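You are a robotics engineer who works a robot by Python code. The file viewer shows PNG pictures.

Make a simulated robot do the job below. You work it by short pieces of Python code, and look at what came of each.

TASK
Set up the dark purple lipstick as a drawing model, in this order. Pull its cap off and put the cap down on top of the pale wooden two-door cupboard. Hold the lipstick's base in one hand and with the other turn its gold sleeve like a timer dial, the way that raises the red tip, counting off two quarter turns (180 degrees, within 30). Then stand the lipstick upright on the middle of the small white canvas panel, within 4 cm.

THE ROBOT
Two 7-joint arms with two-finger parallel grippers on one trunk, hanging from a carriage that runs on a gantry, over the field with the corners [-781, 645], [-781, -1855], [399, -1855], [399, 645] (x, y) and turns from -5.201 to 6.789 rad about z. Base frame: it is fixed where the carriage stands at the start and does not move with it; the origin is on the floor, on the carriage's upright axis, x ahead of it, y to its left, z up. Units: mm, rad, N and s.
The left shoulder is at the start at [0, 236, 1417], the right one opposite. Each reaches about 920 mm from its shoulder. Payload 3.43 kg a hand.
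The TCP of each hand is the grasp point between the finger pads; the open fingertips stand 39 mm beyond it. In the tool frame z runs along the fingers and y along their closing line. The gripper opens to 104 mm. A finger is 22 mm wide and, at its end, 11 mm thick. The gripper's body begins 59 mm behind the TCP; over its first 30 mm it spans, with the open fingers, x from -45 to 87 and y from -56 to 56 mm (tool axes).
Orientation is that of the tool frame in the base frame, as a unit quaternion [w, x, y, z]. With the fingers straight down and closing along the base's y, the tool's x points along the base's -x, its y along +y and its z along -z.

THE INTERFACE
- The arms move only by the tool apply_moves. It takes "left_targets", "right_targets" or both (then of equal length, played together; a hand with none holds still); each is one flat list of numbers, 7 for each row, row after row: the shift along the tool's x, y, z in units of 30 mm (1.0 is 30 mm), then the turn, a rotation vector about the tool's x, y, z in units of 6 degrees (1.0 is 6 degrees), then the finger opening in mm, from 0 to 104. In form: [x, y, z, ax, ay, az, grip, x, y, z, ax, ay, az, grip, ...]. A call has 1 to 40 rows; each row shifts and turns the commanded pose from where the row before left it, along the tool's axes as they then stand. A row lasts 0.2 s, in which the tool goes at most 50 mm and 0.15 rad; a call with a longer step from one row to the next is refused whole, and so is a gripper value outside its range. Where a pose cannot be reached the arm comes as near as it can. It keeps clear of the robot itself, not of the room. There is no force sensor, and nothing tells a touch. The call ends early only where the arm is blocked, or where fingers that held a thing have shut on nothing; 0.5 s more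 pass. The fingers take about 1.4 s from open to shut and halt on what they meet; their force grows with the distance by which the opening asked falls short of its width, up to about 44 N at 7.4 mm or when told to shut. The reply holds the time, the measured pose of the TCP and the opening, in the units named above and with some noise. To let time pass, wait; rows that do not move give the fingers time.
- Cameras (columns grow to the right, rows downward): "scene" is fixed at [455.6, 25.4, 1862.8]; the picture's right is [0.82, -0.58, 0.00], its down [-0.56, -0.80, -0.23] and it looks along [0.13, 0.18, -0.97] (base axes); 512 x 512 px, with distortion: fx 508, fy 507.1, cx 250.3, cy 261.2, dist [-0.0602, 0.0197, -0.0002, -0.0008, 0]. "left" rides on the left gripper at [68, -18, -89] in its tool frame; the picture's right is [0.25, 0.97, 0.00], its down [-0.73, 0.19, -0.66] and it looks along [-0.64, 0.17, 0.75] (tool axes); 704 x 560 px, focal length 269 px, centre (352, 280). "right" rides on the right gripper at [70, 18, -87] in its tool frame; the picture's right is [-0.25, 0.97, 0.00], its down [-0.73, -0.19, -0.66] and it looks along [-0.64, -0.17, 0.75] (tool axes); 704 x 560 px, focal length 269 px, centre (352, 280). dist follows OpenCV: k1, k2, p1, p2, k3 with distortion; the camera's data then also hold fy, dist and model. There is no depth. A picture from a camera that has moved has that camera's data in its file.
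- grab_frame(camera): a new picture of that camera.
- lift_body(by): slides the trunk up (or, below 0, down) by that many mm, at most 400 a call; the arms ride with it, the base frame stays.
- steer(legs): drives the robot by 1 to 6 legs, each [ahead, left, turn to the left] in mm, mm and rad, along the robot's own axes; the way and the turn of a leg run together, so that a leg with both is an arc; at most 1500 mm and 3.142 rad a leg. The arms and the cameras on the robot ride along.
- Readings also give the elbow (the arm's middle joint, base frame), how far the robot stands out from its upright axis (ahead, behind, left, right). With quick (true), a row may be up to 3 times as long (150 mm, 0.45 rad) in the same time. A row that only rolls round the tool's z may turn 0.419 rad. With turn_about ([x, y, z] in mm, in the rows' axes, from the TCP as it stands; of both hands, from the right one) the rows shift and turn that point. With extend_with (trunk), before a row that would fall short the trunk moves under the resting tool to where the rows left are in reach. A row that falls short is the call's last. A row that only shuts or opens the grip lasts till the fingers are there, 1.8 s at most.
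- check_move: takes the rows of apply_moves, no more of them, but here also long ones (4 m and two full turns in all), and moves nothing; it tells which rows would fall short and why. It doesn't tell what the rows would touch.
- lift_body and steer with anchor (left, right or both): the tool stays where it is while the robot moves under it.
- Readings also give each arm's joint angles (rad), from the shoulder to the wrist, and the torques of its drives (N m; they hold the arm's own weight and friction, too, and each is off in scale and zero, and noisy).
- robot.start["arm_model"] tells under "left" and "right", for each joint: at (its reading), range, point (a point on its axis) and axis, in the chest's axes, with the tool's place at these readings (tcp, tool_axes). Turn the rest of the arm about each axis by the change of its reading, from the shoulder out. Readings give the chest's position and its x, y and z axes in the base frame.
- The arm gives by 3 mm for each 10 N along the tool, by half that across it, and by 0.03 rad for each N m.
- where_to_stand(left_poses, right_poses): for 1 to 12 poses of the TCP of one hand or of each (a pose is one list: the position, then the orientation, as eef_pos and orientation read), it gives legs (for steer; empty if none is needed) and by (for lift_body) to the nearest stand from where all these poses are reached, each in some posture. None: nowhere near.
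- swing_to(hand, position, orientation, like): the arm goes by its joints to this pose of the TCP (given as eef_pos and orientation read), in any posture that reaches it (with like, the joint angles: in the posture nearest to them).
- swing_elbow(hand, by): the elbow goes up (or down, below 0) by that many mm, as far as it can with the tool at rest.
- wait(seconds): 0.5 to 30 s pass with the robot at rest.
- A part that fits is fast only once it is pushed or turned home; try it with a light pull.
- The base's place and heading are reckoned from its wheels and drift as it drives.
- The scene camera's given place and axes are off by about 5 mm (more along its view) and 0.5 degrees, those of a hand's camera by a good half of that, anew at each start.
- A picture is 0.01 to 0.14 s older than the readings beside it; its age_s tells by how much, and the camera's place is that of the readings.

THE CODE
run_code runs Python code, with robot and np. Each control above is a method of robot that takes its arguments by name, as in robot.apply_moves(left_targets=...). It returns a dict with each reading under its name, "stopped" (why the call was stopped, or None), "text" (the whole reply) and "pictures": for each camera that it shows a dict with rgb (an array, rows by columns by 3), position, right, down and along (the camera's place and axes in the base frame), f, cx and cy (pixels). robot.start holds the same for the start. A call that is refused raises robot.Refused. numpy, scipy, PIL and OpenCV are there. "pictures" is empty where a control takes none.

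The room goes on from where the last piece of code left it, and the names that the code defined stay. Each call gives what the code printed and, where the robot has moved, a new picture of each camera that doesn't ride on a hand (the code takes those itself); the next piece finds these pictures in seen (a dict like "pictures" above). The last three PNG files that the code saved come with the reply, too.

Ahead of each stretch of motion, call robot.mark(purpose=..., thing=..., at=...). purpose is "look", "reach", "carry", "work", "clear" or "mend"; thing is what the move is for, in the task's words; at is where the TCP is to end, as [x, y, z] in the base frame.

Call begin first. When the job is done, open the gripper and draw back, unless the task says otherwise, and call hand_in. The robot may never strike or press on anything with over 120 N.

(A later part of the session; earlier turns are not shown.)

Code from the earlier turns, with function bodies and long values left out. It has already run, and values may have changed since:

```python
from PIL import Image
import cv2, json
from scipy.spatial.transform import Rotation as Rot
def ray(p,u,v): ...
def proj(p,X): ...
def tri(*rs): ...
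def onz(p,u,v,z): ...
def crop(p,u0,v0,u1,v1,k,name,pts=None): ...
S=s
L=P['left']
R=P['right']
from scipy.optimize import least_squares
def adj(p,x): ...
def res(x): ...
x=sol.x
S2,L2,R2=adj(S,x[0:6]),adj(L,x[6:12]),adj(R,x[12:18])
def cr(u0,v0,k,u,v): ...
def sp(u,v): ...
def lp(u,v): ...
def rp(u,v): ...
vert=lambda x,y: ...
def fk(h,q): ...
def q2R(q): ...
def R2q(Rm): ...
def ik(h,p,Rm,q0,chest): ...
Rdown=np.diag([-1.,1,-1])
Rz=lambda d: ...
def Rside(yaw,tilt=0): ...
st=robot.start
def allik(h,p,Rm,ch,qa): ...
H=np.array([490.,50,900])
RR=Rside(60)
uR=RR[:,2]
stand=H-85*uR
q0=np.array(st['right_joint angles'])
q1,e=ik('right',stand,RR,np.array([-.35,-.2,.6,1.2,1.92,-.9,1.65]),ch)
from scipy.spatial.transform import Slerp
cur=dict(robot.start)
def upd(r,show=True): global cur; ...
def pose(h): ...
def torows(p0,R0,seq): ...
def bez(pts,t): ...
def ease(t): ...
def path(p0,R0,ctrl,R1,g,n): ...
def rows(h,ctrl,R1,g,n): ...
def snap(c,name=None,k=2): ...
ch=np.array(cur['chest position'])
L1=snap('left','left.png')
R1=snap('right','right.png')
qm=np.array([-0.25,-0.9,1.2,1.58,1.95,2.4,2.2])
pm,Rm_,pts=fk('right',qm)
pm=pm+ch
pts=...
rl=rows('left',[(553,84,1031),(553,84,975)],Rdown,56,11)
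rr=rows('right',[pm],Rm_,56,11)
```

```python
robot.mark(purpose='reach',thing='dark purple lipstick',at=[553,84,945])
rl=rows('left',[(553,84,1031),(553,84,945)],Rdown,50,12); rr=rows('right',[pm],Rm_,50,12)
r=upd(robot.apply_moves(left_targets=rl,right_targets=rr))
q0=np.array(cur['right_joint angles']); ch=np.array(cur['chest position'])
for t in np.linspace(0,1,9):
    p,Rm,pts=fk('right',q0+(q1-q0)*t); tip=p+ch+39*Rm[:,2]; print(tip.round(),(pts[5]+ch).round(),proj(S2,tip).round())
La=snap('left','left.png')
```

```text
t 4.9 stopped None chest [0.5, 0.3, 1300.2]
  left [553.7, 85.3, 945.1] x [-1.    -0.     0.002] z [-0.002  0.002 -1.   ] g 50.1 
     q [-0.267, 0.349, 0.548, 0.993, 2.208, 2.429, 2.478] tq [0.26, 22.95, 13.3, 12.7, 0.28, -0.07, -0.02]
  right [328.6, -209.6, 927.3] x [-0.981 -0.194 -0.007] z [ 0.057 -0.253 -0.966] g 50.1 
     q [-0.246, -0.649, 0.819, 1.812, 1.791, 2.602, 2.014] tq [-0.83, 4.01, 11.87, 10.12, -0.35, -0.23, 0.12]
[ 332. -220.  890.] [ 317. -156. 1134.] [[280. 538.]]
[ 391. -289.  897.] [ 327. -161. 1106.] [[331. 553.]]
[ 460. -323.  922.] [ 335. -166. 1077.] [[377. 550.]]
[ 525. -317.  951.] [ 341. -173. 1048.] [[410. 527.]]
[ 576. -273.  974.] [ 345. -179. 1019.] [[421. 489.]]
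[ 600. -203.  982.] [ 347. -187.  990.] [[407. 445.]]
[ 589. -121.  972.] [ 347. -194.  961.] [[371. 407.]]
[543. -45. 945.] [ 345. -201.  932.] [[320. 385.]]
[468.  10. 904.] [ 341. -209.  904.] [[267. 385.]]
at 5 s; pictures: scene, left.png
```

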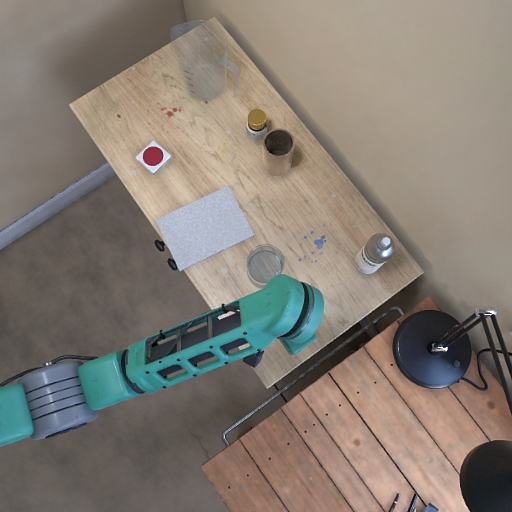

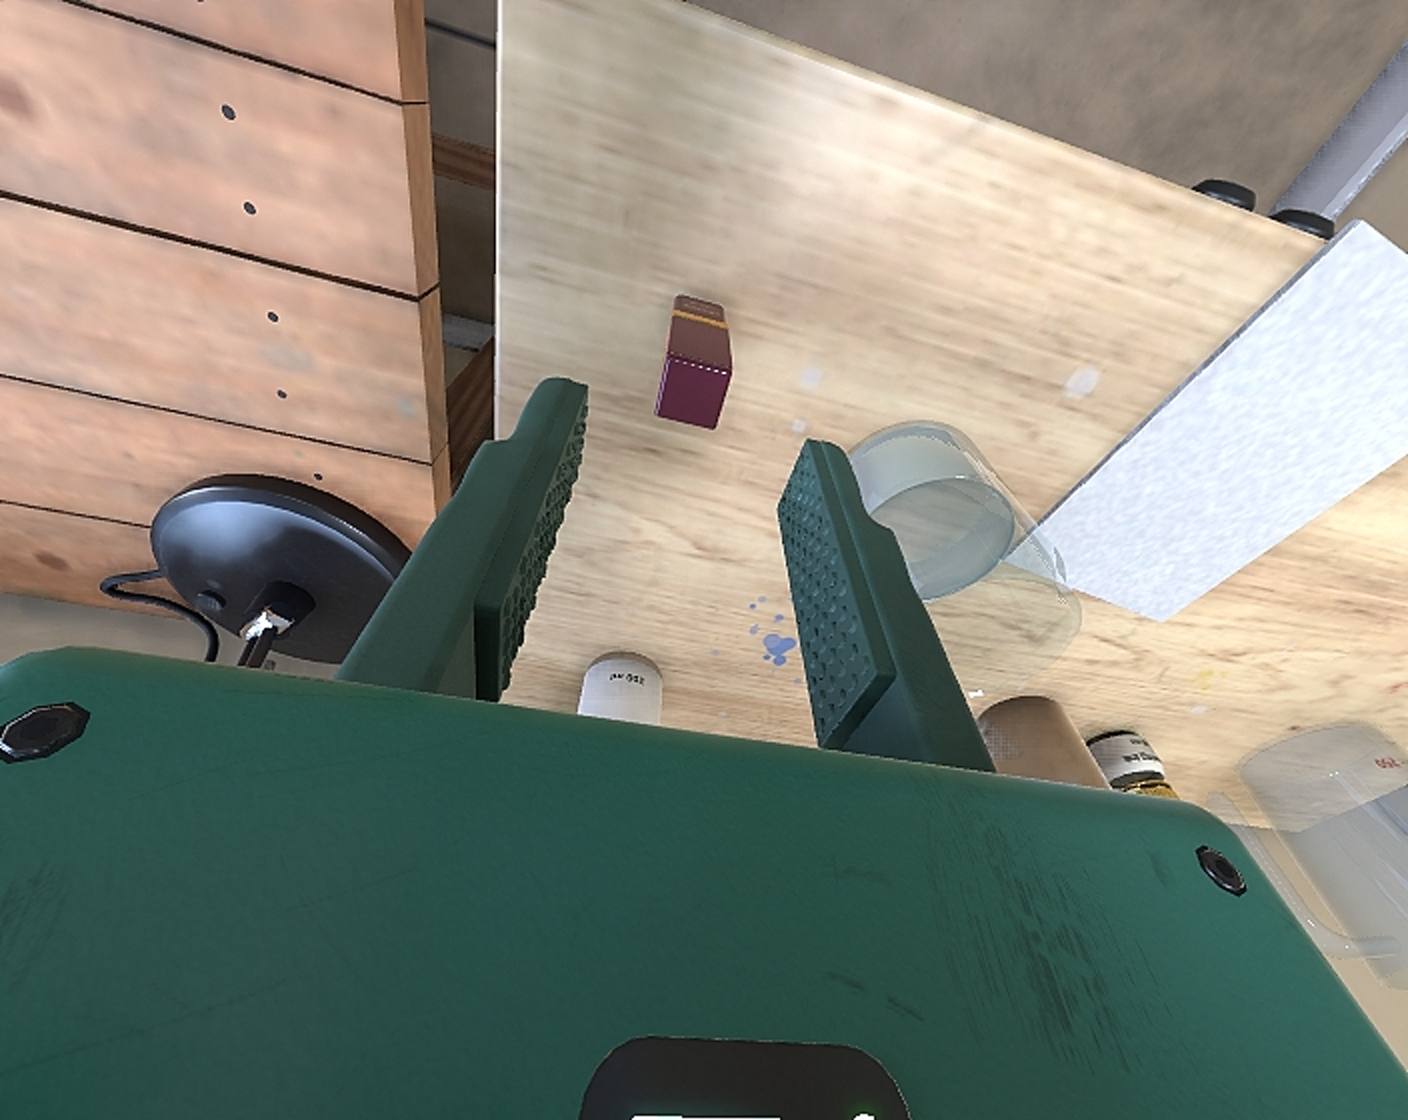

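```python
robot.mark(purpose='reach',thing="lipstick's base",at=[float(v) for v in stand])
r=upd(robot.swing_to(hand='right',position=[float(v) for v in stand],orientation=R2q(RR),like=[float(v) for v in q1]))
Ra=snap('right','right.png'); La=snap('left')
crop(La,315,135,385,225,12,'a.png')
```

```text
t 10.3 stopped None chest [-1.1, 0.3, 1301.5]
  left [553.4, 85.6, 944.8] x [-1.    -0.     0.002] z [-0.002  0.002 -1.   ] g 50.1 
     q [-0.267, 0.347, 0.546, 0.995, 2.211, 2.426, 2.48] tq [-0.17, 23.59, 13.1, 13.17, 0.06, -0.04, 0.0]
  right [447.5, -24.8, 900.5] x [0.003 0.    1.   ] z [ 0.503  0.864 -0.002] g 50.1 
     q [-0.079, -0.468, 0.534, 1.344, 1.991, -1.141, 1.686] tq [-0.92, 5.1, 12.33, 10.76, 0.91, 0.2, 0.14]
at 10 s; pictures: scene, right.png, a.png
```

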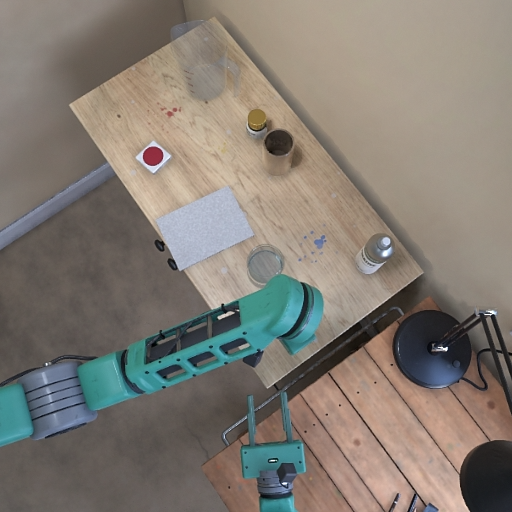

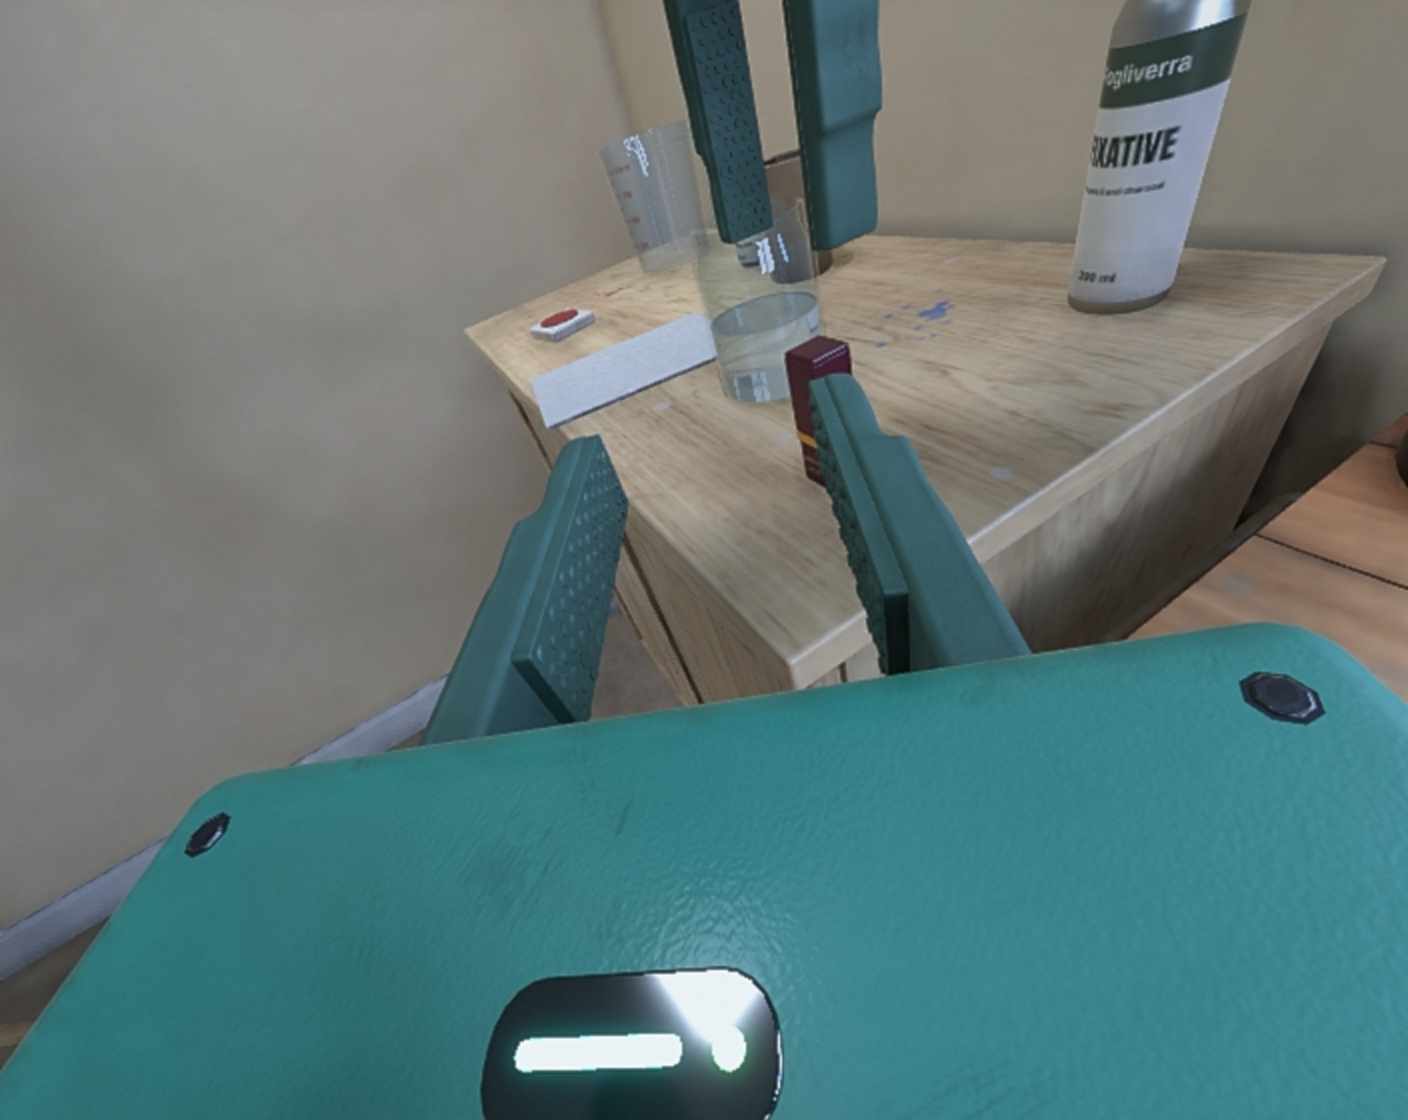

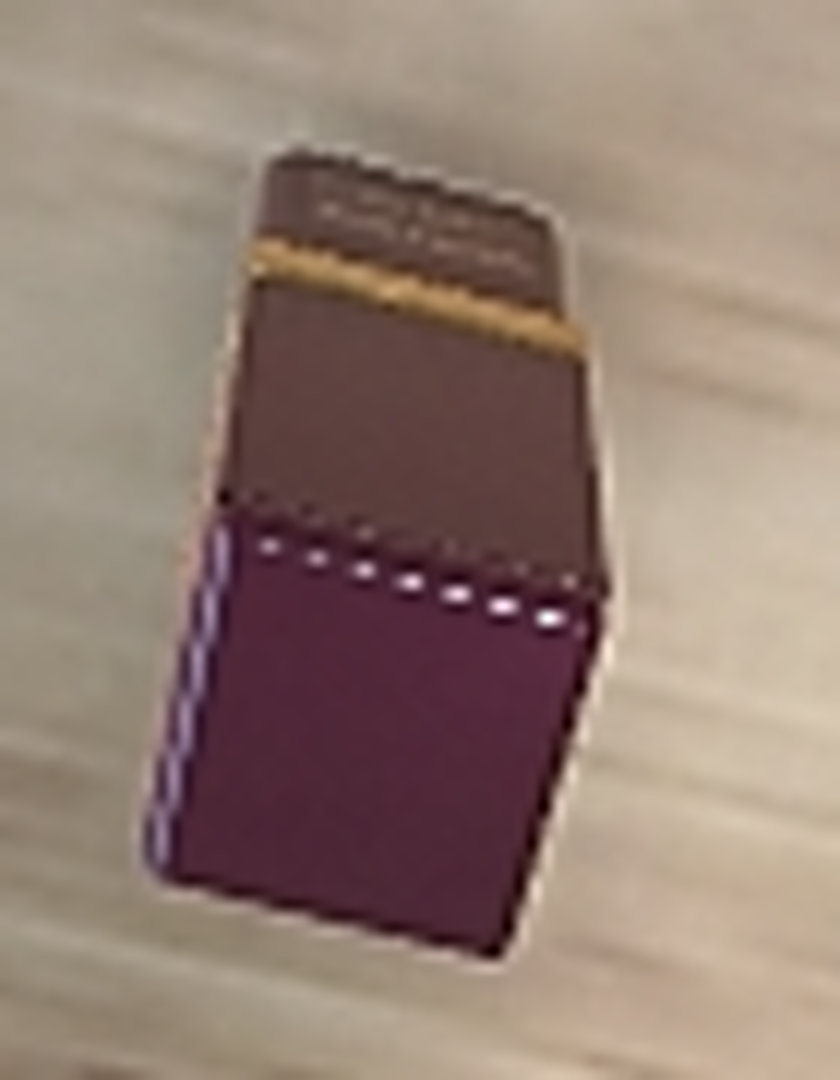

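```python
crop(Ra,370,160,450,250,12,'b.png')
lc=[(218,510),(608,603),(505,965),(143,875)]
for z in [873,877]:
    print([onz(La,*cr(315,135,12,*q),z) for q in lc])
print(tri(ray(La,*cr(315,135,12,608,603)),ray(Ra,784/2-.5,353/2-.5)),tri(ray(La,*cr(315,135,12,143,875)),ray(Ra,850/2-.5,343/2-.5)))
print('dots',tri(ray(La,1082/2-.5,383/2-.5),ray(Ra,661/2-.5,407/2-.5)),tri(ray(La,406/2-.5,407/2-.5),ray(Ra,1003/2-.5,473/2-.5)),tri(ray(La,811/2-.5,377/2-.5),ray(Ra,786/2-.5,438/2-.5)),tri(ray(La,778/2-.5,643/2-.5),ray(Ra,932/2-.5,313/2-.5)))
```

```text
[array([545.3,  71.2, 873. ]), array([544.9,  91.2, 873. ]), array([565.5,  91.5, 873. ]), array([565.3,  71.4, 873. ])]
[array([543.9,  71.1, 877. ]), array([543.4,  90.6, 877. ]), array([563.5,  90.9, 877. ]), array([563.3,  71.3, 877. ])]
(array([545.1,  88.9, 880.2]), [3.0, 3.0]) (array([565.1,  69.8, 879.5]), [3.0, 3.0])
dots (array([536.1, 241.8, 815.9]), [2.6, 2.6]) (array([581.7,  -7.3, 850.8]), [12.8, 12.8]) (array([564.3, 131.8, 813.5]), [3.6, 3.6]) (array([726.8, 175.7, 815.9]), [3.6, 3.6])
at 10 s; pictures: b.png
```

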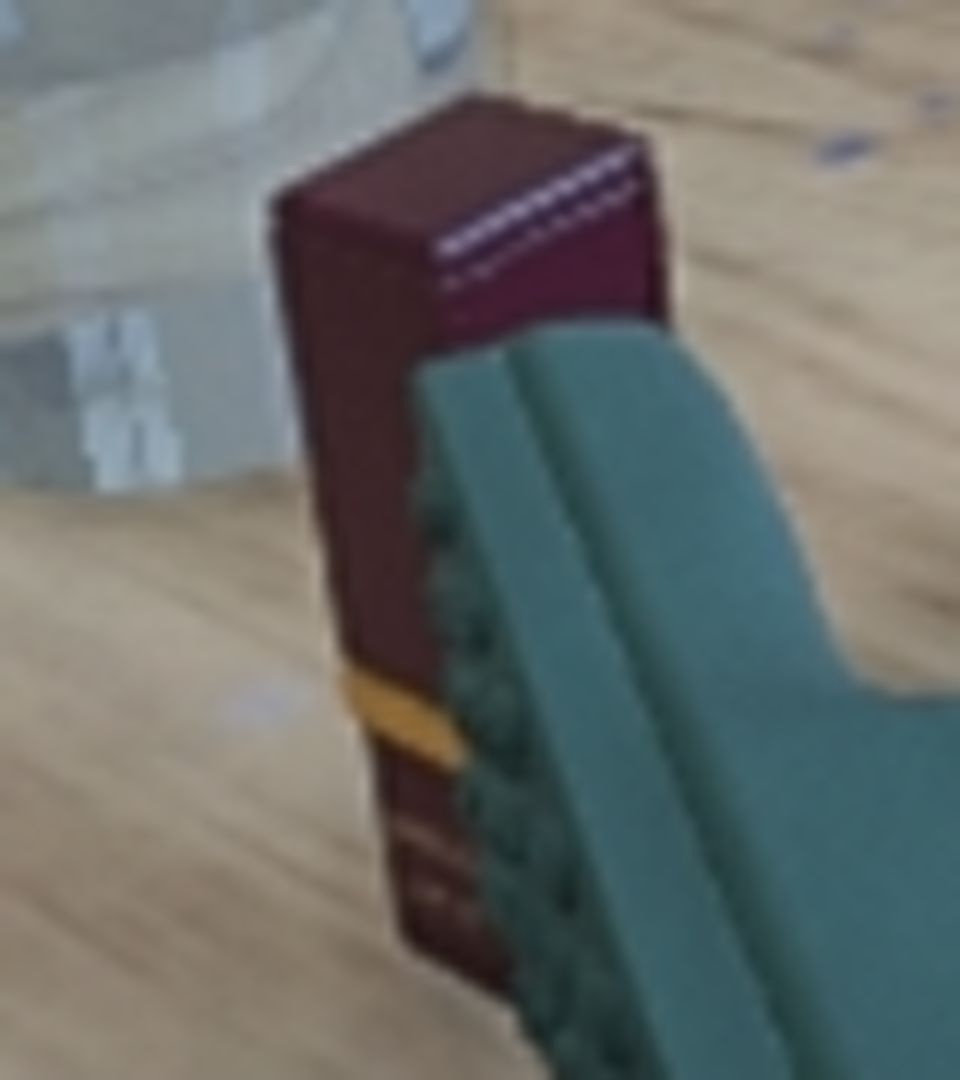

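```python
# nominal camera-in-tool from the readings
def camintool(p,h):
    t,Rm=pose(h); return Rm.T@(np.array(p['position'])-t), Rm.T@np.stack([p['right'],p['down'],p['along']],1)
print(camintool(La,'left'),camintool(Ra,'right'))
CT={'left':camintool(La,'left'),'right':camintool(Ra,'right')}
CT['left']=(np.array([68.,-18,-89])*.5+.5*CT['left'][0],CT['left'][1]); CT['right']=(np.array([70.,18,-87])*.5+.5*CT['right'][0],CT['right'][1])
def cadj(p,x):
    A=np.stack([p['right'],p['down'],p['along']],1); q=dict(p)
    q['position']=np.array(p['position'])+A@x[:3]; B=A@Rot.from_rotvec(x[3:6]).as_matrix()
    q['right'],q['down'],q['along']=B.T
    if len(x)>6: q['f']=p['f']*(1+x[6])
    return q
def toolcam(h): 
    t,A=CT[h]; return dict(position=t,right=A[:,0],down=A[:,1],along=A[:,2],f=268.7,cx=352.,cy=280.)
views={'S':(S,'S',3),'L0':(L,'left',2),'R0':(R,'right',2),'L1':(L1,'left',2),'R1':(R1,'right',2),'La':(La,'left',2),'Ra':(Ra,'right',2)}
T=[(dict(S=(468,661),L0=(789,428),L1=(809,506)),1),(dict(S=(541,812),L0=(652,373),L1=(638,443),La=(1359,220),Ra=(547,426)),1),
(dict(S=(763,706),L0=(594,528),R0=(1185,345),L1=(571,615),La=(1003,560)),1),(dict(S=(687,557),L0=(709,566),R0=(1375,328),L1=(709,655),La=(1163,621)),1),
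(dict(S=(208,316),L0=(1139,500),L1=(1228,584),Ra=(464,329)),0),(dict(S=(1270,820),R0=(835,624),Ra=(1386,257)),0),(dict(L0=(248,277),R0=(771,197),L1=(114,333),R1=(792,237),Ra=(790,661)),0),
(dict(S=(672,811),L0=(577,438),R0=(1184,203),L1=(549,517),R1=(1356,243),La=(1082,383),Ra=(661,407)),0),
(dict(S=(800,920),R0=(983,298),R1=(1072,366),La=(811,377),Ra=(783,438)),0),(dict(S=(826,899),R0=(986,331),La=(799,426)),0),
(dict(S=(947,1021),R0=(826,394),R1=(858,477),Ra=(1003,473)),0),(dict(S=(958,730),L0=(496,584),L1=(458,669),La=(778,643),Ra=(932,313)),0)]
def c2(u0,v0,k,u,v): return (2*(u0+u/k),2*(v0+v/k))
# lipstick corners: (sx,sy,level)
LP=[((-1,-1,'top'),dict(La=c2(315,135,12,218,510),Ra=c2(370,160,12,435,255),R0=c2(430,130,14,395,512))),
((-1,1,'top'),dict(La=c2(315,135,12,608,603),Ra=c2(370,160,12,268,195),R0=c2(430,130,14,645,440))),
((1,1,'top'),dict(La=c2(315,135,12,505,965),Ra=c2(370,160,12,475,88))),
((1,-1,'top'),dict(La=c2(315,135,12,143,878),Ra=c2(370,160,12,655,132))),
((-1,1,'bot'),dict(La=c2(315,135,12,552,205),Ra=c2(370,160,12,400,945),R0=c2(430,130,14,400,212))),
((-1,-1,'bot'),dict(La=c2(315,135,12,270,140),R0=c2(430,130,14,200,272))),
((-1,1,'band'),dict(La=c2(315,135,12,580,342),Ra=c2(370,160,12,348,685),R0=c2(430,130,14,485,283))),
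((-1,-1,'band'),dict(La=c2(315,135,12,252,255),R0=c2(430,130,14,270,340)))]
F=[('left',104,{(1,-1,0):(479,340),(-1,-1,0):(480,424),(1,-1,1):(308,520),(-1,-1,1):(337,622),(1,1,0):(897,446),(-1,1,0):(862,508),(1,1,1):(1012,668),(-1,1,1):(945,718)}),
('left',50,{(1,-1,0):(587,386),(1,-1,1):(497,608),(1,1,0):(806,440),(-1,1,0):(778,506),(1,1,1):(877,675),(-1,1,1):(821,745)}),
('right',104,{(1,-1,0):(511,442),(-1,-1,0):(546,503),(1,-1,1):(403,645),(-1,-1,1):(466,704),(1,1,0):(919,337),(-1,1,0):(919,420),(1,1,1):(1068,508),(-1,1,1):(1043,608)}),
('right',50,{(1,-1,0):(598,436),(-1,-1,0):(628,500),(1,-1,1):(528,657),(-1,-1,1):(587,720),(1,1,0):(809,380),(1,1,1):(886,598)})]
def res2(x):
    cal={'S':x[0:6],'left':x[6:13],'right':x[13:20]}; z,th,lx,ly,lw,lyaw,ltop,lband,fw,z104,z50,plen=x[20:32]
    C={k:(adj(p,cal[h]) if h=='S' else cadj(p,cal[h])) for k,(p,h,_) in views.items()}; r=[]
    for i,(o,t) in enumerate(T):
        X=[x[32+2*i],x[33+2*i],z+t*th]
        for k,uv in o.items(): r+=list((proj(C[k],X)[0]-(np.array(uv)/views[k][2]-.5))/0.8)
    for (sx,sy,lv),o in LP:
        X=np.array([lx,ly,z+dict(top=ltop,bot=0,band=lband)[lv]])+Rz(lyaw)@[sx*lw,sy*lw,0]
        for k,uv in o.items(): r+=list((proj(C[k],X)[0]-(np.array(uv)/2-.5))/0.8)
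    for h,g,o in F:
        c=cadj(toolcam(h),cal[h])
        for (sx,sy,b),uv in o.items(): r+=list((proj(c,[sx*fw,sy*g/2,(z104 if g>100 else z50)-b*plen])[0]-(np.array(uv)/2-.5))/1.5)
    r+=list(x[0:3]/5)+list(x[3:6]/0.007)
    for h in ['left','right']: r+=list(cal[h][:3]/2.5)+list(cal[h][3:6]/0.005)+[cal[h][6]/0.01]
    r+=[(z104-39)/1.0,(th-3)/2]
    return np.array(r)
x2=np.r_[np.zeros(20),802,3,554,82,10,0,75,26,11,39,30,55,x[19:]]
so=least_squares(res2,x2,x_scale='jac',loss='soft_l1'); x2=so.x
print(x2[:6],x2[6:13],x2[13:20],sep='\n'); print('z,th,lx,ly,lw,lyaw,ltop,lband,fw,z104,z50,plen',x2[20:32]); print(x2[32:].reshape(-1,2)); print(so.fun.round(1))
```

```text
(array([ 67.578, -18.422, -88.702]), array([[ 0.255, -0.729, -0.635],
       [ 0.967,  0.192,  0.167],
       [ 0.   , -0.657,  0.754]])) (array([ 71.197,  18.274, -86.917]), array([[-0.251, -0.731, -0.635],
       [ 0.968, -0.19 , -0.165],
       [ 0.   , -0.656,  0.755]]))
[-0.659  1.375  3.346  0.012  0.    -0.001]
[ 3.543  2.783  6.496  0.001  0.    -0.001 -0.009]
[-1.173  7.224  2.21  -0.004 -0.002  0.001 -0.002]
z,th,lx,ly,lw,lyaw,ltop,lband,fw,z104,z50,plen [799.804   3.286 560.185  86.11   10.097   1.042  69.358  26.908   9.989  37.103  27.65   67.695]
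[[480.742 439.473]
 [462.424 311.919]
 [637.79  285.362]
 [657.901 413.627]
 [468.512 803.214]
 [887.056   5.005]
 [471.026   5.819]
 [540.461 259.331]
 [568.578 141.458]
 [591.864 144.58 ]
 [610.865  25.555]
 [742.792 188.642]]
[-0.4 -0.1  0.3 -0.8 -0.5  0.9  0.2  0.3  0.1 -1.1 -0.8  1.2  0.6  0.5  0.2  0.9 -0.1 -0.1  0.3 -0.1 -0.3  0.2 -0.   0.5  0.1 -0.4 -0.8 -0.1  0.6
 -0.3 -0.4 -0.7  0.4 -0.2 -0.9  0.6  0.3 -0.4 -0.3 -0.5  0.1  0.7 -1.5  0.7  0.2 -0.1 -0.2  0.8 -0.2  0.8 -0.4  0.9 -0.3  0.7 -3.4  0.8  0.4 -2.2
 -0.4 -0.5  0.4 -0.1  1.4 -0.3 -0.1  0.3 -0.4  1.  -0.5 -1.7  0.2  0.1  0.1 -0.5  0.3  0.4  1.   1.1 -0.5 -2.4  0.1 -0.   0.3 -0.5 -0.4 -0.2  0.4
  0.3 -0.3 -0.2  0.1 -0.1  0.1  0.5 -0.1 -1.5  0.1 -0.3 -0.2  0.4  1.2 -2.2  0.8 -0.1 -0.4  0.8  0.5  0.8 -0.3  0.2  0.9 -0.8  0.6 -1.  -0.4  0.4
  0.2  0.1  0.  -0.5  0.  -0.6  0.2  0.1  0.1 -0.   0.4  0.   1.3  0.6 -0.6  0.6  0.6 -0.4  0.1 -0.7 -0.1 -0.5 -0.3 -0.3  0.3  0.2  0.5  0.4  0.1
  0.1  0.1  0.8 -0.3 -0.2 -0.2 -1.5  0.3 -0.2  0.1 -0.1  0.3 -0.1  0.5 -0.2  0.2 -5.2  0.1  0.5  1.7  0.2  2.4  0.7 -0.4 -0.3 -0.6  0.2 -1.2 -0.4
 -1.1  0.6 -0.2 -0.2 -0.6 -0.4 -0.7 -2.2 -0.5  0.1 -0.2  0.7 -0.2 -1.1 -0.4  1.3  0.5  0.7  1.  -0.3  0.4  0.4  1.9  0.1  0.   3.  -0.5  1.5 -1.6
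 -0.5 -0.1  0.3  0.7  1.7  0.1 -0.2  1.4  1.1  2.6  0.2  0.  -0.1 -0.9 -0.5  2.9  0.9 -0.8 -0.3  0.2 -0.2 -1.9  0.1]
at 10 s; pictures: none, as the robot has not moved
```

```python
Fs=F
F=[]
so_=least_squares(res2,x2,x_scale='jac',loss='soft_l1'); y=so_.x
print(y[:6],y[6:13],y[13:20],y[20:28],sep='\n'); print(np.sqrt(np.diag(np.linalg.pinv(so_.jac.T@so_.jac)))[6:28])
F=Fs
print(np.sqrt(np.diag(np.linalg.pinv(so.jac.T@so.jac)))[6:32])
crop(La,220,170,470,390,5,'a.png'); crop(Ra,230,170,480,390,5,'b.png'); crop(Ra,320,0,460,140,8,'c.png')
```

```text
[-0.846  2.208  2.981  0.01   0.001 -0.001]
[ 2.817  3.88   0.622  0.003 -0.001 -0.001  0.002]
[-1.56   4.717 -0.077 -0.011 -0.004  0.002 -0.003]
[801.799   3.614 558.903  84.826  10.162   0.899  69.777  27.284]
code13:5: RuntimeWarning: invalid value encountered in sqrt
  print(y[:6],y[6:13],y[13:20],y[20:28],sep='\n'); print(np.sqrt(np.diag(np.linalg.pinv(so_.jac.T@so_.jac)))[6:28])
[0.758 0.825 2.049 0.002 0.002 0.002 0.005 1.225 0.988 1.852 0.003 0.002 0.002 0.006 1.526 0.912 1.459 0.943 0.148 0.777 0.695 0.989]
[0.299 0.551 0.849 0.002 0.002 0.002 0.004 0.292 0.594 0.876 0.002 0.001 0.002 0.005 0.688 0.915 0.444 0.323 0.148 0.777 0.654 0.942 0.178 0.71
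 0.753 0.509]
at 10 s; pictures: a.png, b.png, c.png
```

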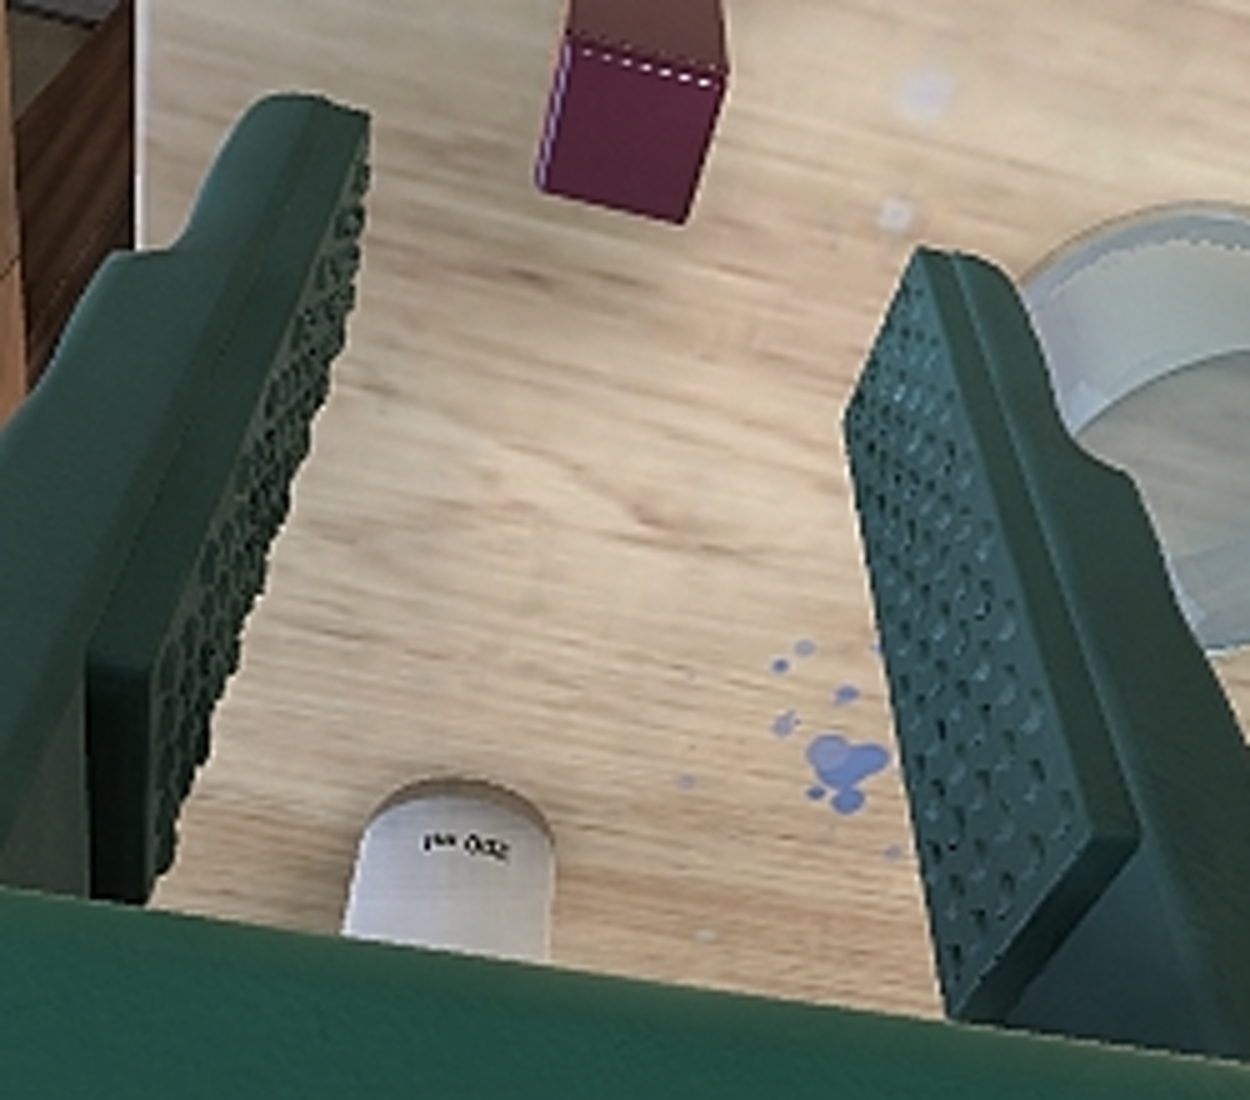

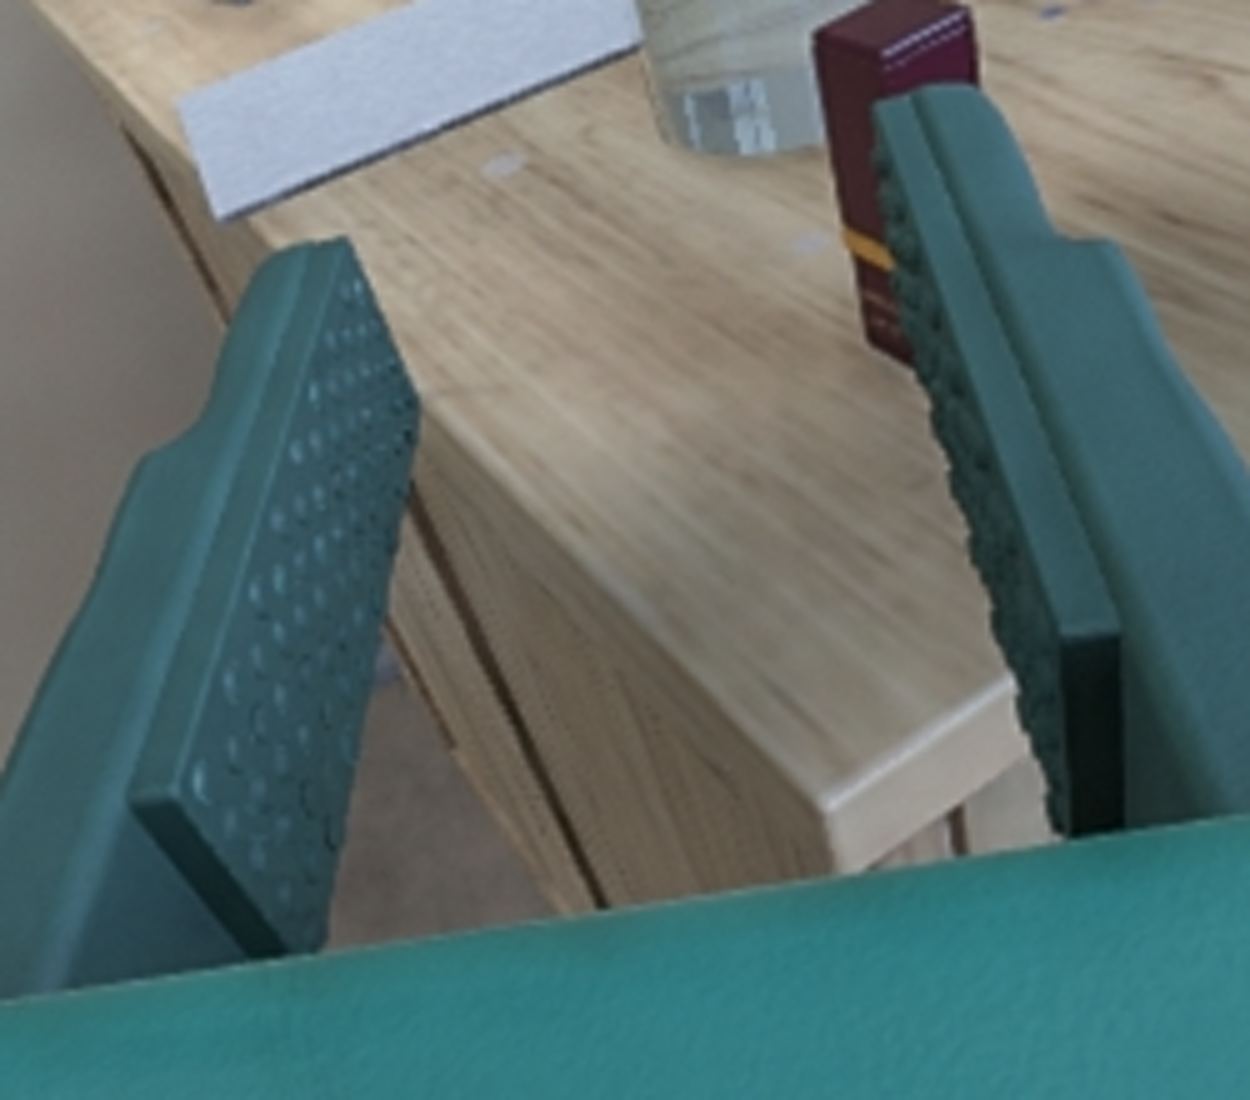

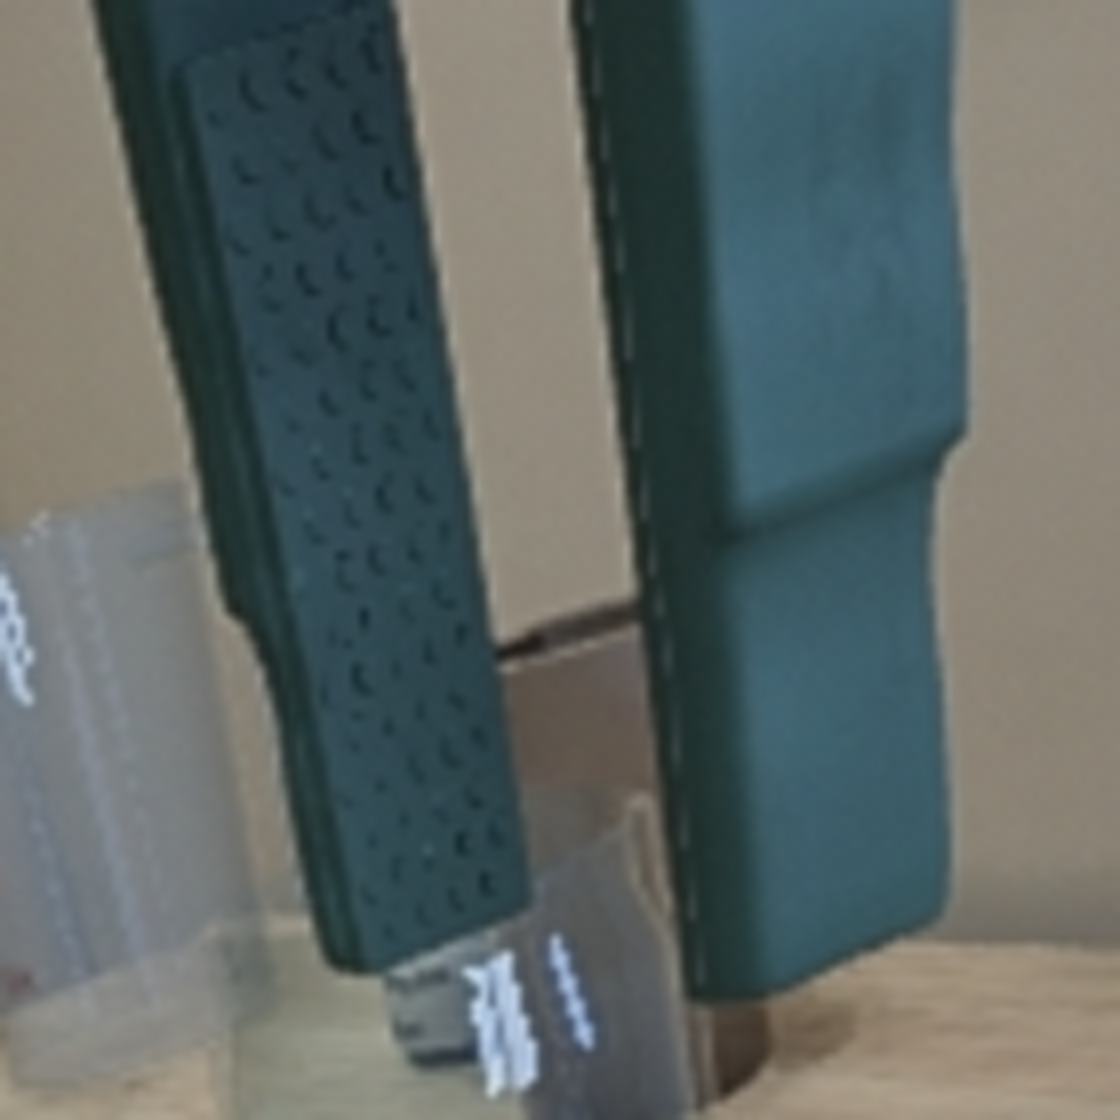

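```python
CT['left']=(np.array([68.,-18,-89]),CT['left'][1]); CT['right']=(np.array([70.,18,-87]),CT['right'][1])
F[1]=('left',50,{k:c2(220,170,5,*v) for k,v in {(1,-1,0):(371,114),(1,-1,1):(150,668),(1,1,0):(917,246),(-1,1,0):(844,412),(1,1,1):(1092,836),(-1,1,1):(947,1018)}.items()})
F[3]=('right',50,{k:c2(230,170,5,*v) for k,v in {(1,-1,0):(347,236),(-1,-1,0):(421,398),(1,-1,1):(174,795),(-1,-1,1):(310,975),(1,1,0):(873,102),(1,1,1):(1062,636)}.items()})
FL={k:c2(320,0,8,*v) for k,v in {(1,1,0):(365,975),(-1,1,0):(530,910),(1,1,1):(188,68),(1,-1,0):(686,998)}.items()}
pLa,RLa=pose('left')
def res3(x):
    cal={'S':x[0:6],'left':x[6:13],'right':x[13:20]}; z,th,lx,ly,lw,lyaw,ltop,lband,fw,z104,z50,plen=x[20:32]; bump=x[56]; dv=x[57:].reshape(6,6)
    C={k:(adj(p,cal[h]) if h=='S' else cadj(p,cal[h])) for k,(p,h,_) in views.items()}; r=[]
    for i,k in enumerate(['L0','R0','L1','R1','La','Ra']): C[k]=adj(C[k],dv[i]); r+=list(dv[i,:3]/0.6)+list(dv[i,3:]/0.002)
    for i,(o,t) in enumerate(T):
        X=[x[32+2*i],x[33+2*i],z+t*th]
        for k,uv in o.items(): r+=list((proj(C[k],X)[0]-(np.array(uv)/views[k][2]-.5))/0.8)
    for (sx,sy,lv),o in LP:
        X=np.array([lx,ly,z+dict(top=ltop,bot=0,band=lband)[lv]])+Rz(lyaw)@[sx*lw,sy*lw,0]
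        for k,uv in o.items(): r+=list((proj(C[k],X)[0]-(np.array(uv)/2-.5))/0.8)
    for h,g,o in F:
        c=cadj(toolcam(h),cal[h])
        for (sx,sy,b),uv in o.items(): r+=list((proj(c,[sx*fw,sy*(g/2+bump),(z104 if g>100 else z50)-b*plen])[0]-(np.array(uv)/2-.5))/1.5)
    for (sx,sy,b),uv in FL.items(): r+=list((proj(C['Ra'],pLa+RLa@[sx*fw,sy*(25+bump),z50-b*plen])[0]-(np.array(uv)/2-.5))/1.0)
    r+=list(x[0:3]/5)+list(x[3:6]/0.007)
    for h in ['left','right']: r+=list(cal[h][:3]/2.5)+list(cal[h][3:6]/0.005)+[cal[h][6]/0.005]
    r+=[(z104-38.7)/1.0,(th-3)/2]
    return np.array(r)
so=least_squares(res3,np.r_[x2,0.7,np.zeros(36)],x_scale='jac',loss='soft_l1'); x3=so.x
print(x3[:6],x3[6:13],x3[13:20],sep='\n'); print('z,th,lx,ly,lw,lyaw,ltop,lband,fw,z104,z50,plen',x3[20:32],x3[56]); print(x3[32:40].reshape(-1,2).mean(0)); print(np.abs(so.fun).max(),so.fun.std())
CAL={'left':x3[6:13],'right':x3[13:20]}; S3=adj(S,x3[:6])
```

```text
[-0.781  2.339  2.594  0.01   0.001 -0.001]
[ 3.543  2.971  3.657  0.003 -0.001 -0.001 -0.002]
[-0.962  6.762 -0.693 -0.005 -0.004  0.001  0.002]
z,th,lx,ly,lw,lyaw,ltop,lband,fw,z104,z50,plen [800.005   3.789 559.403  85.694  10.152   0.91   69.63   26.996  10.277  38.297  28.815  69.47 ] 1.119468702616235
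[558.694 361.809]
5.043399555935518 0.6134001788632784
at 10 s; pictures: none, as the robot has not moved
```

```python
def snapc(c,name=None,k=2): return cadj(snap(c,name,k),CAL[c])
ZT=800.0
G=np.array([559.3,85.6,867.]); RG=Rz(0.9)@Rdown
robot.mark(purpose='reach',thing="lipstick's cap",at=list(G))
rl=rows('left',[(559.3,85.6,910),G],RG,50,5)+[0,0,0,0,0,0,13]
r=upd(robot.apply_moves(left_targets=rl))
Lb=snapc('left','left.png'); Rb=snapc('right'); crop(Rb,350,100,470,260,7,'b.png')
pG,RGm=pose('left')
```

```text
t 13.3 stopped None chest [-1.2, 0.3, 1301.5]
  left [557.6, 83.7, 867.0] x [-1.    -0.02  -0.002] z [ 0.002 -0.002 -1.   ] g 21.0 
     q [-0.262, 0.394, 0.365, 0.969, 2.402, 2.143, 2.681] tq [0.18, 23.64, 13.14, 13.11, 0.2, -0.05, 0.0]
  right [447.4, -24.7, 900.5] x [ 0.001 -0.001  1.   ] z [0.503 0.864 0.001] g 50.1 
     q [-0.079, -0.469, 0.534, 1.344, 1.991, -1.14, 1.686] tq [-0.82, 5.51, 12.04, 11.2, 1.03, 0.06, 0.16]
at 13 s; pictures: scene, left.png, b.png
```

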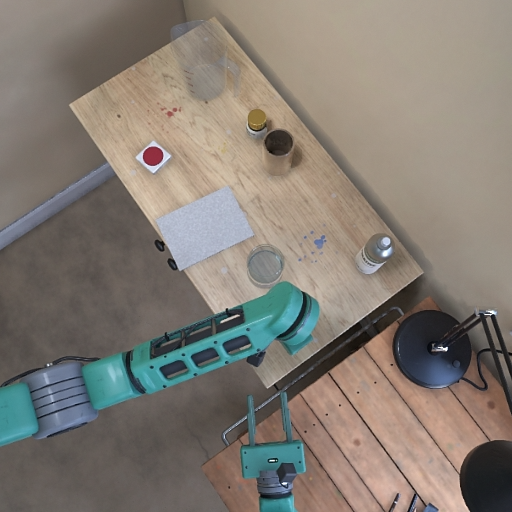

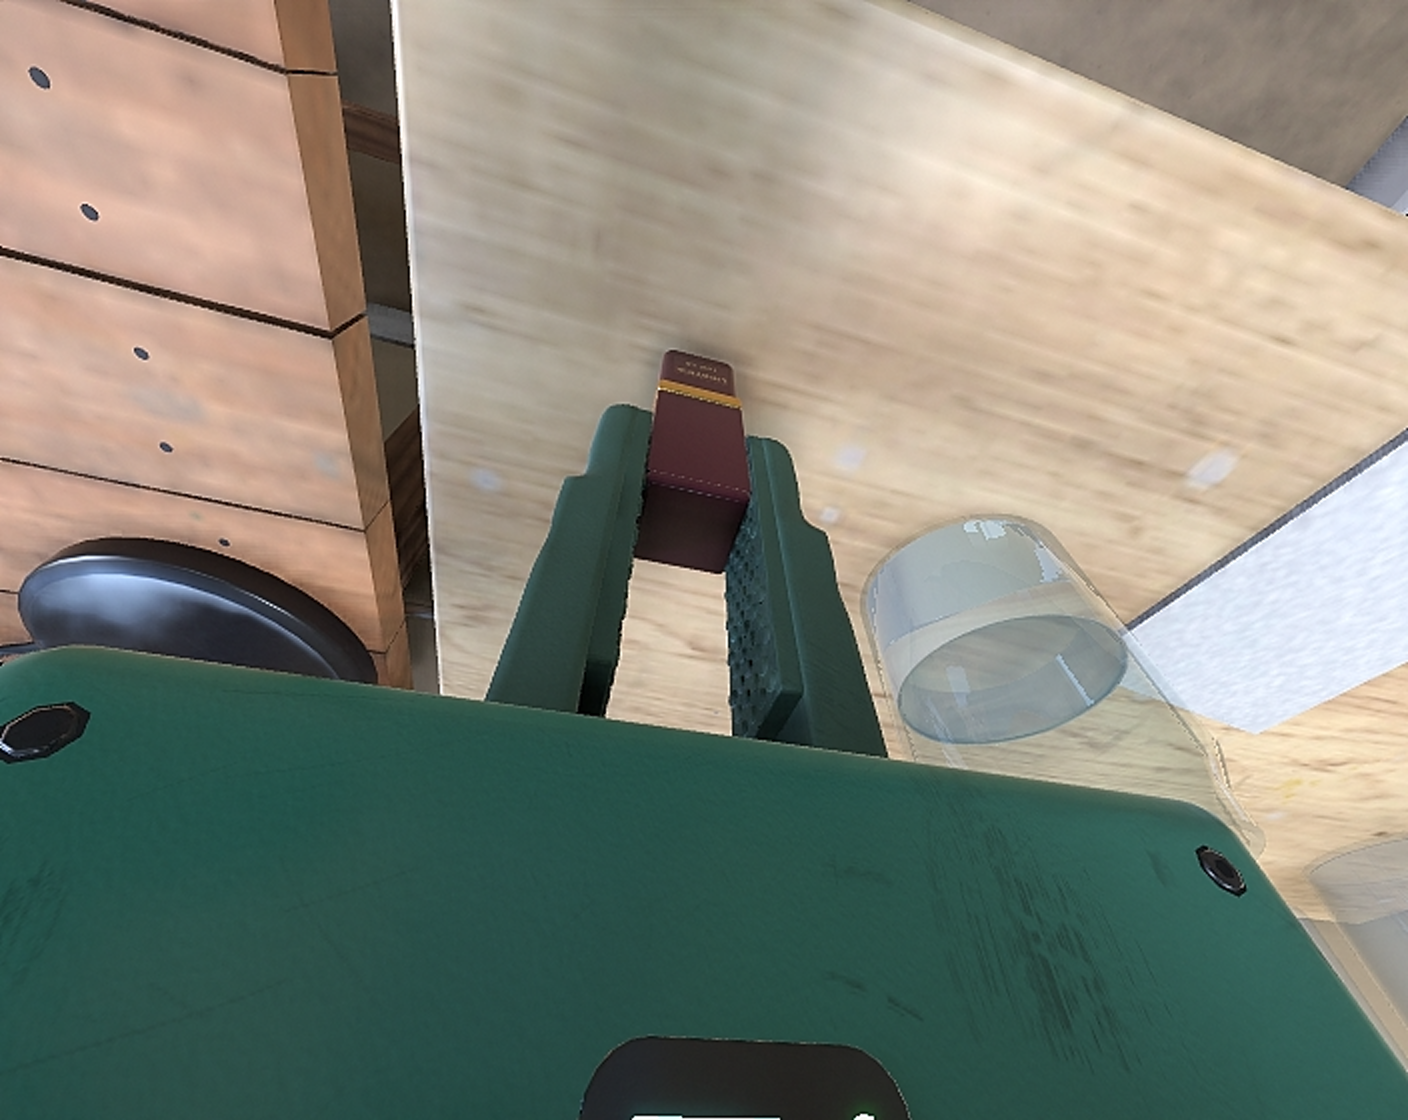

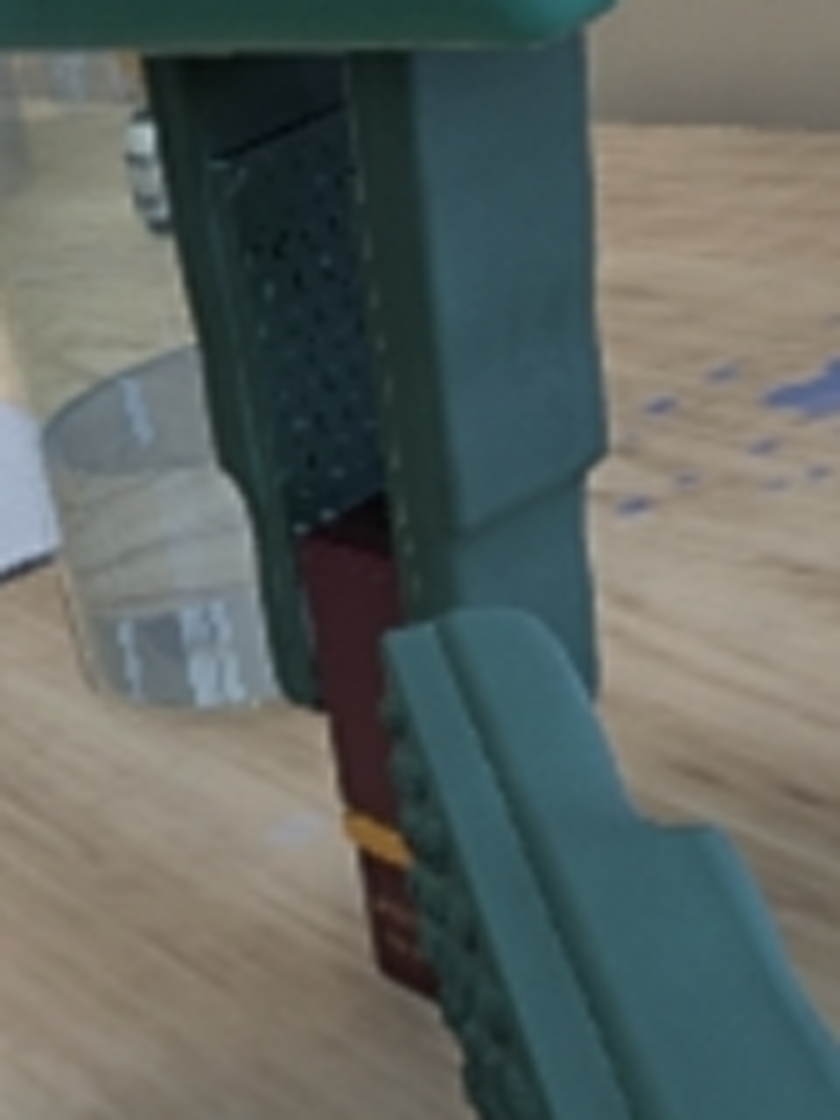

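```python
crop(Lb,290,165,410,295,9,'a.png')
TL=cadj(toolcam('left'),CAL['left']); TR=cadj(toolcam('right'),CAL['right'])
def onax(p,u,v,ax,val):
    o,d=ray(p,u,v); return (o+d*(val-o[ax])/d[ax]).round(1)
print('tip',onax(TL,748/2-.5,436/2-.5,0,10.3),onax(TL,652/2-.5,411/2-.5,0,10.3),'rear',onax(TL,780/2-.5,693/2-.5,0,10.3))
print('top',[onax(TL,u/2-.5,v/2-.5,2,-2.7) for u,v in [(646,477),(750,498),(724,573),(633,557)]])
print('bot',[onax(TL,u/2-.5,v/2-.5,2,67) for u,v in [(666,348),(733,366)]])
print('tip from right',tri(ray(Rb,*cr(350,100,7,322,712)),vert(pG[0]-10.3,pG[1]+11.3)))
print('dots',[onz(Lb,u/2-.5,v/2-.5,ZT) for u,v in [(1213,469),(850,457),(829,515),(485,480)]], x3[46:54].reshape(-1,2))
```

```text
tip [10.3 10.9 23.1] [ 10.3 -11.4  23.9] rear [ 10.3  10.9 -46.7]
top [array([ 10. , -10.4,  -2.7]), array([10.5,  9.7, -2.7]), array([-9.4, 10.2, -2.7]), array([-9.9, -9.5, -2.7])]
bot [array([  9.3, -10.5,  67. ]), array([ 9.2,  9.5, 67. ])]
tip from right (array([547.6,  94.8, 845.9]), [0.3, 0.3])
dots [array([539.5, 259.7, 800. ]), array([568.3, 140.9, 800. ]), array([591.9, 144. , 800. ]), array([610.3,  24.9, 800. ])] [[539.403 259.021]
 [567.669 141.133]
 [591.174 144.255]
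 [609.896  24.944]]
at 13 s; pictures: a.png
```

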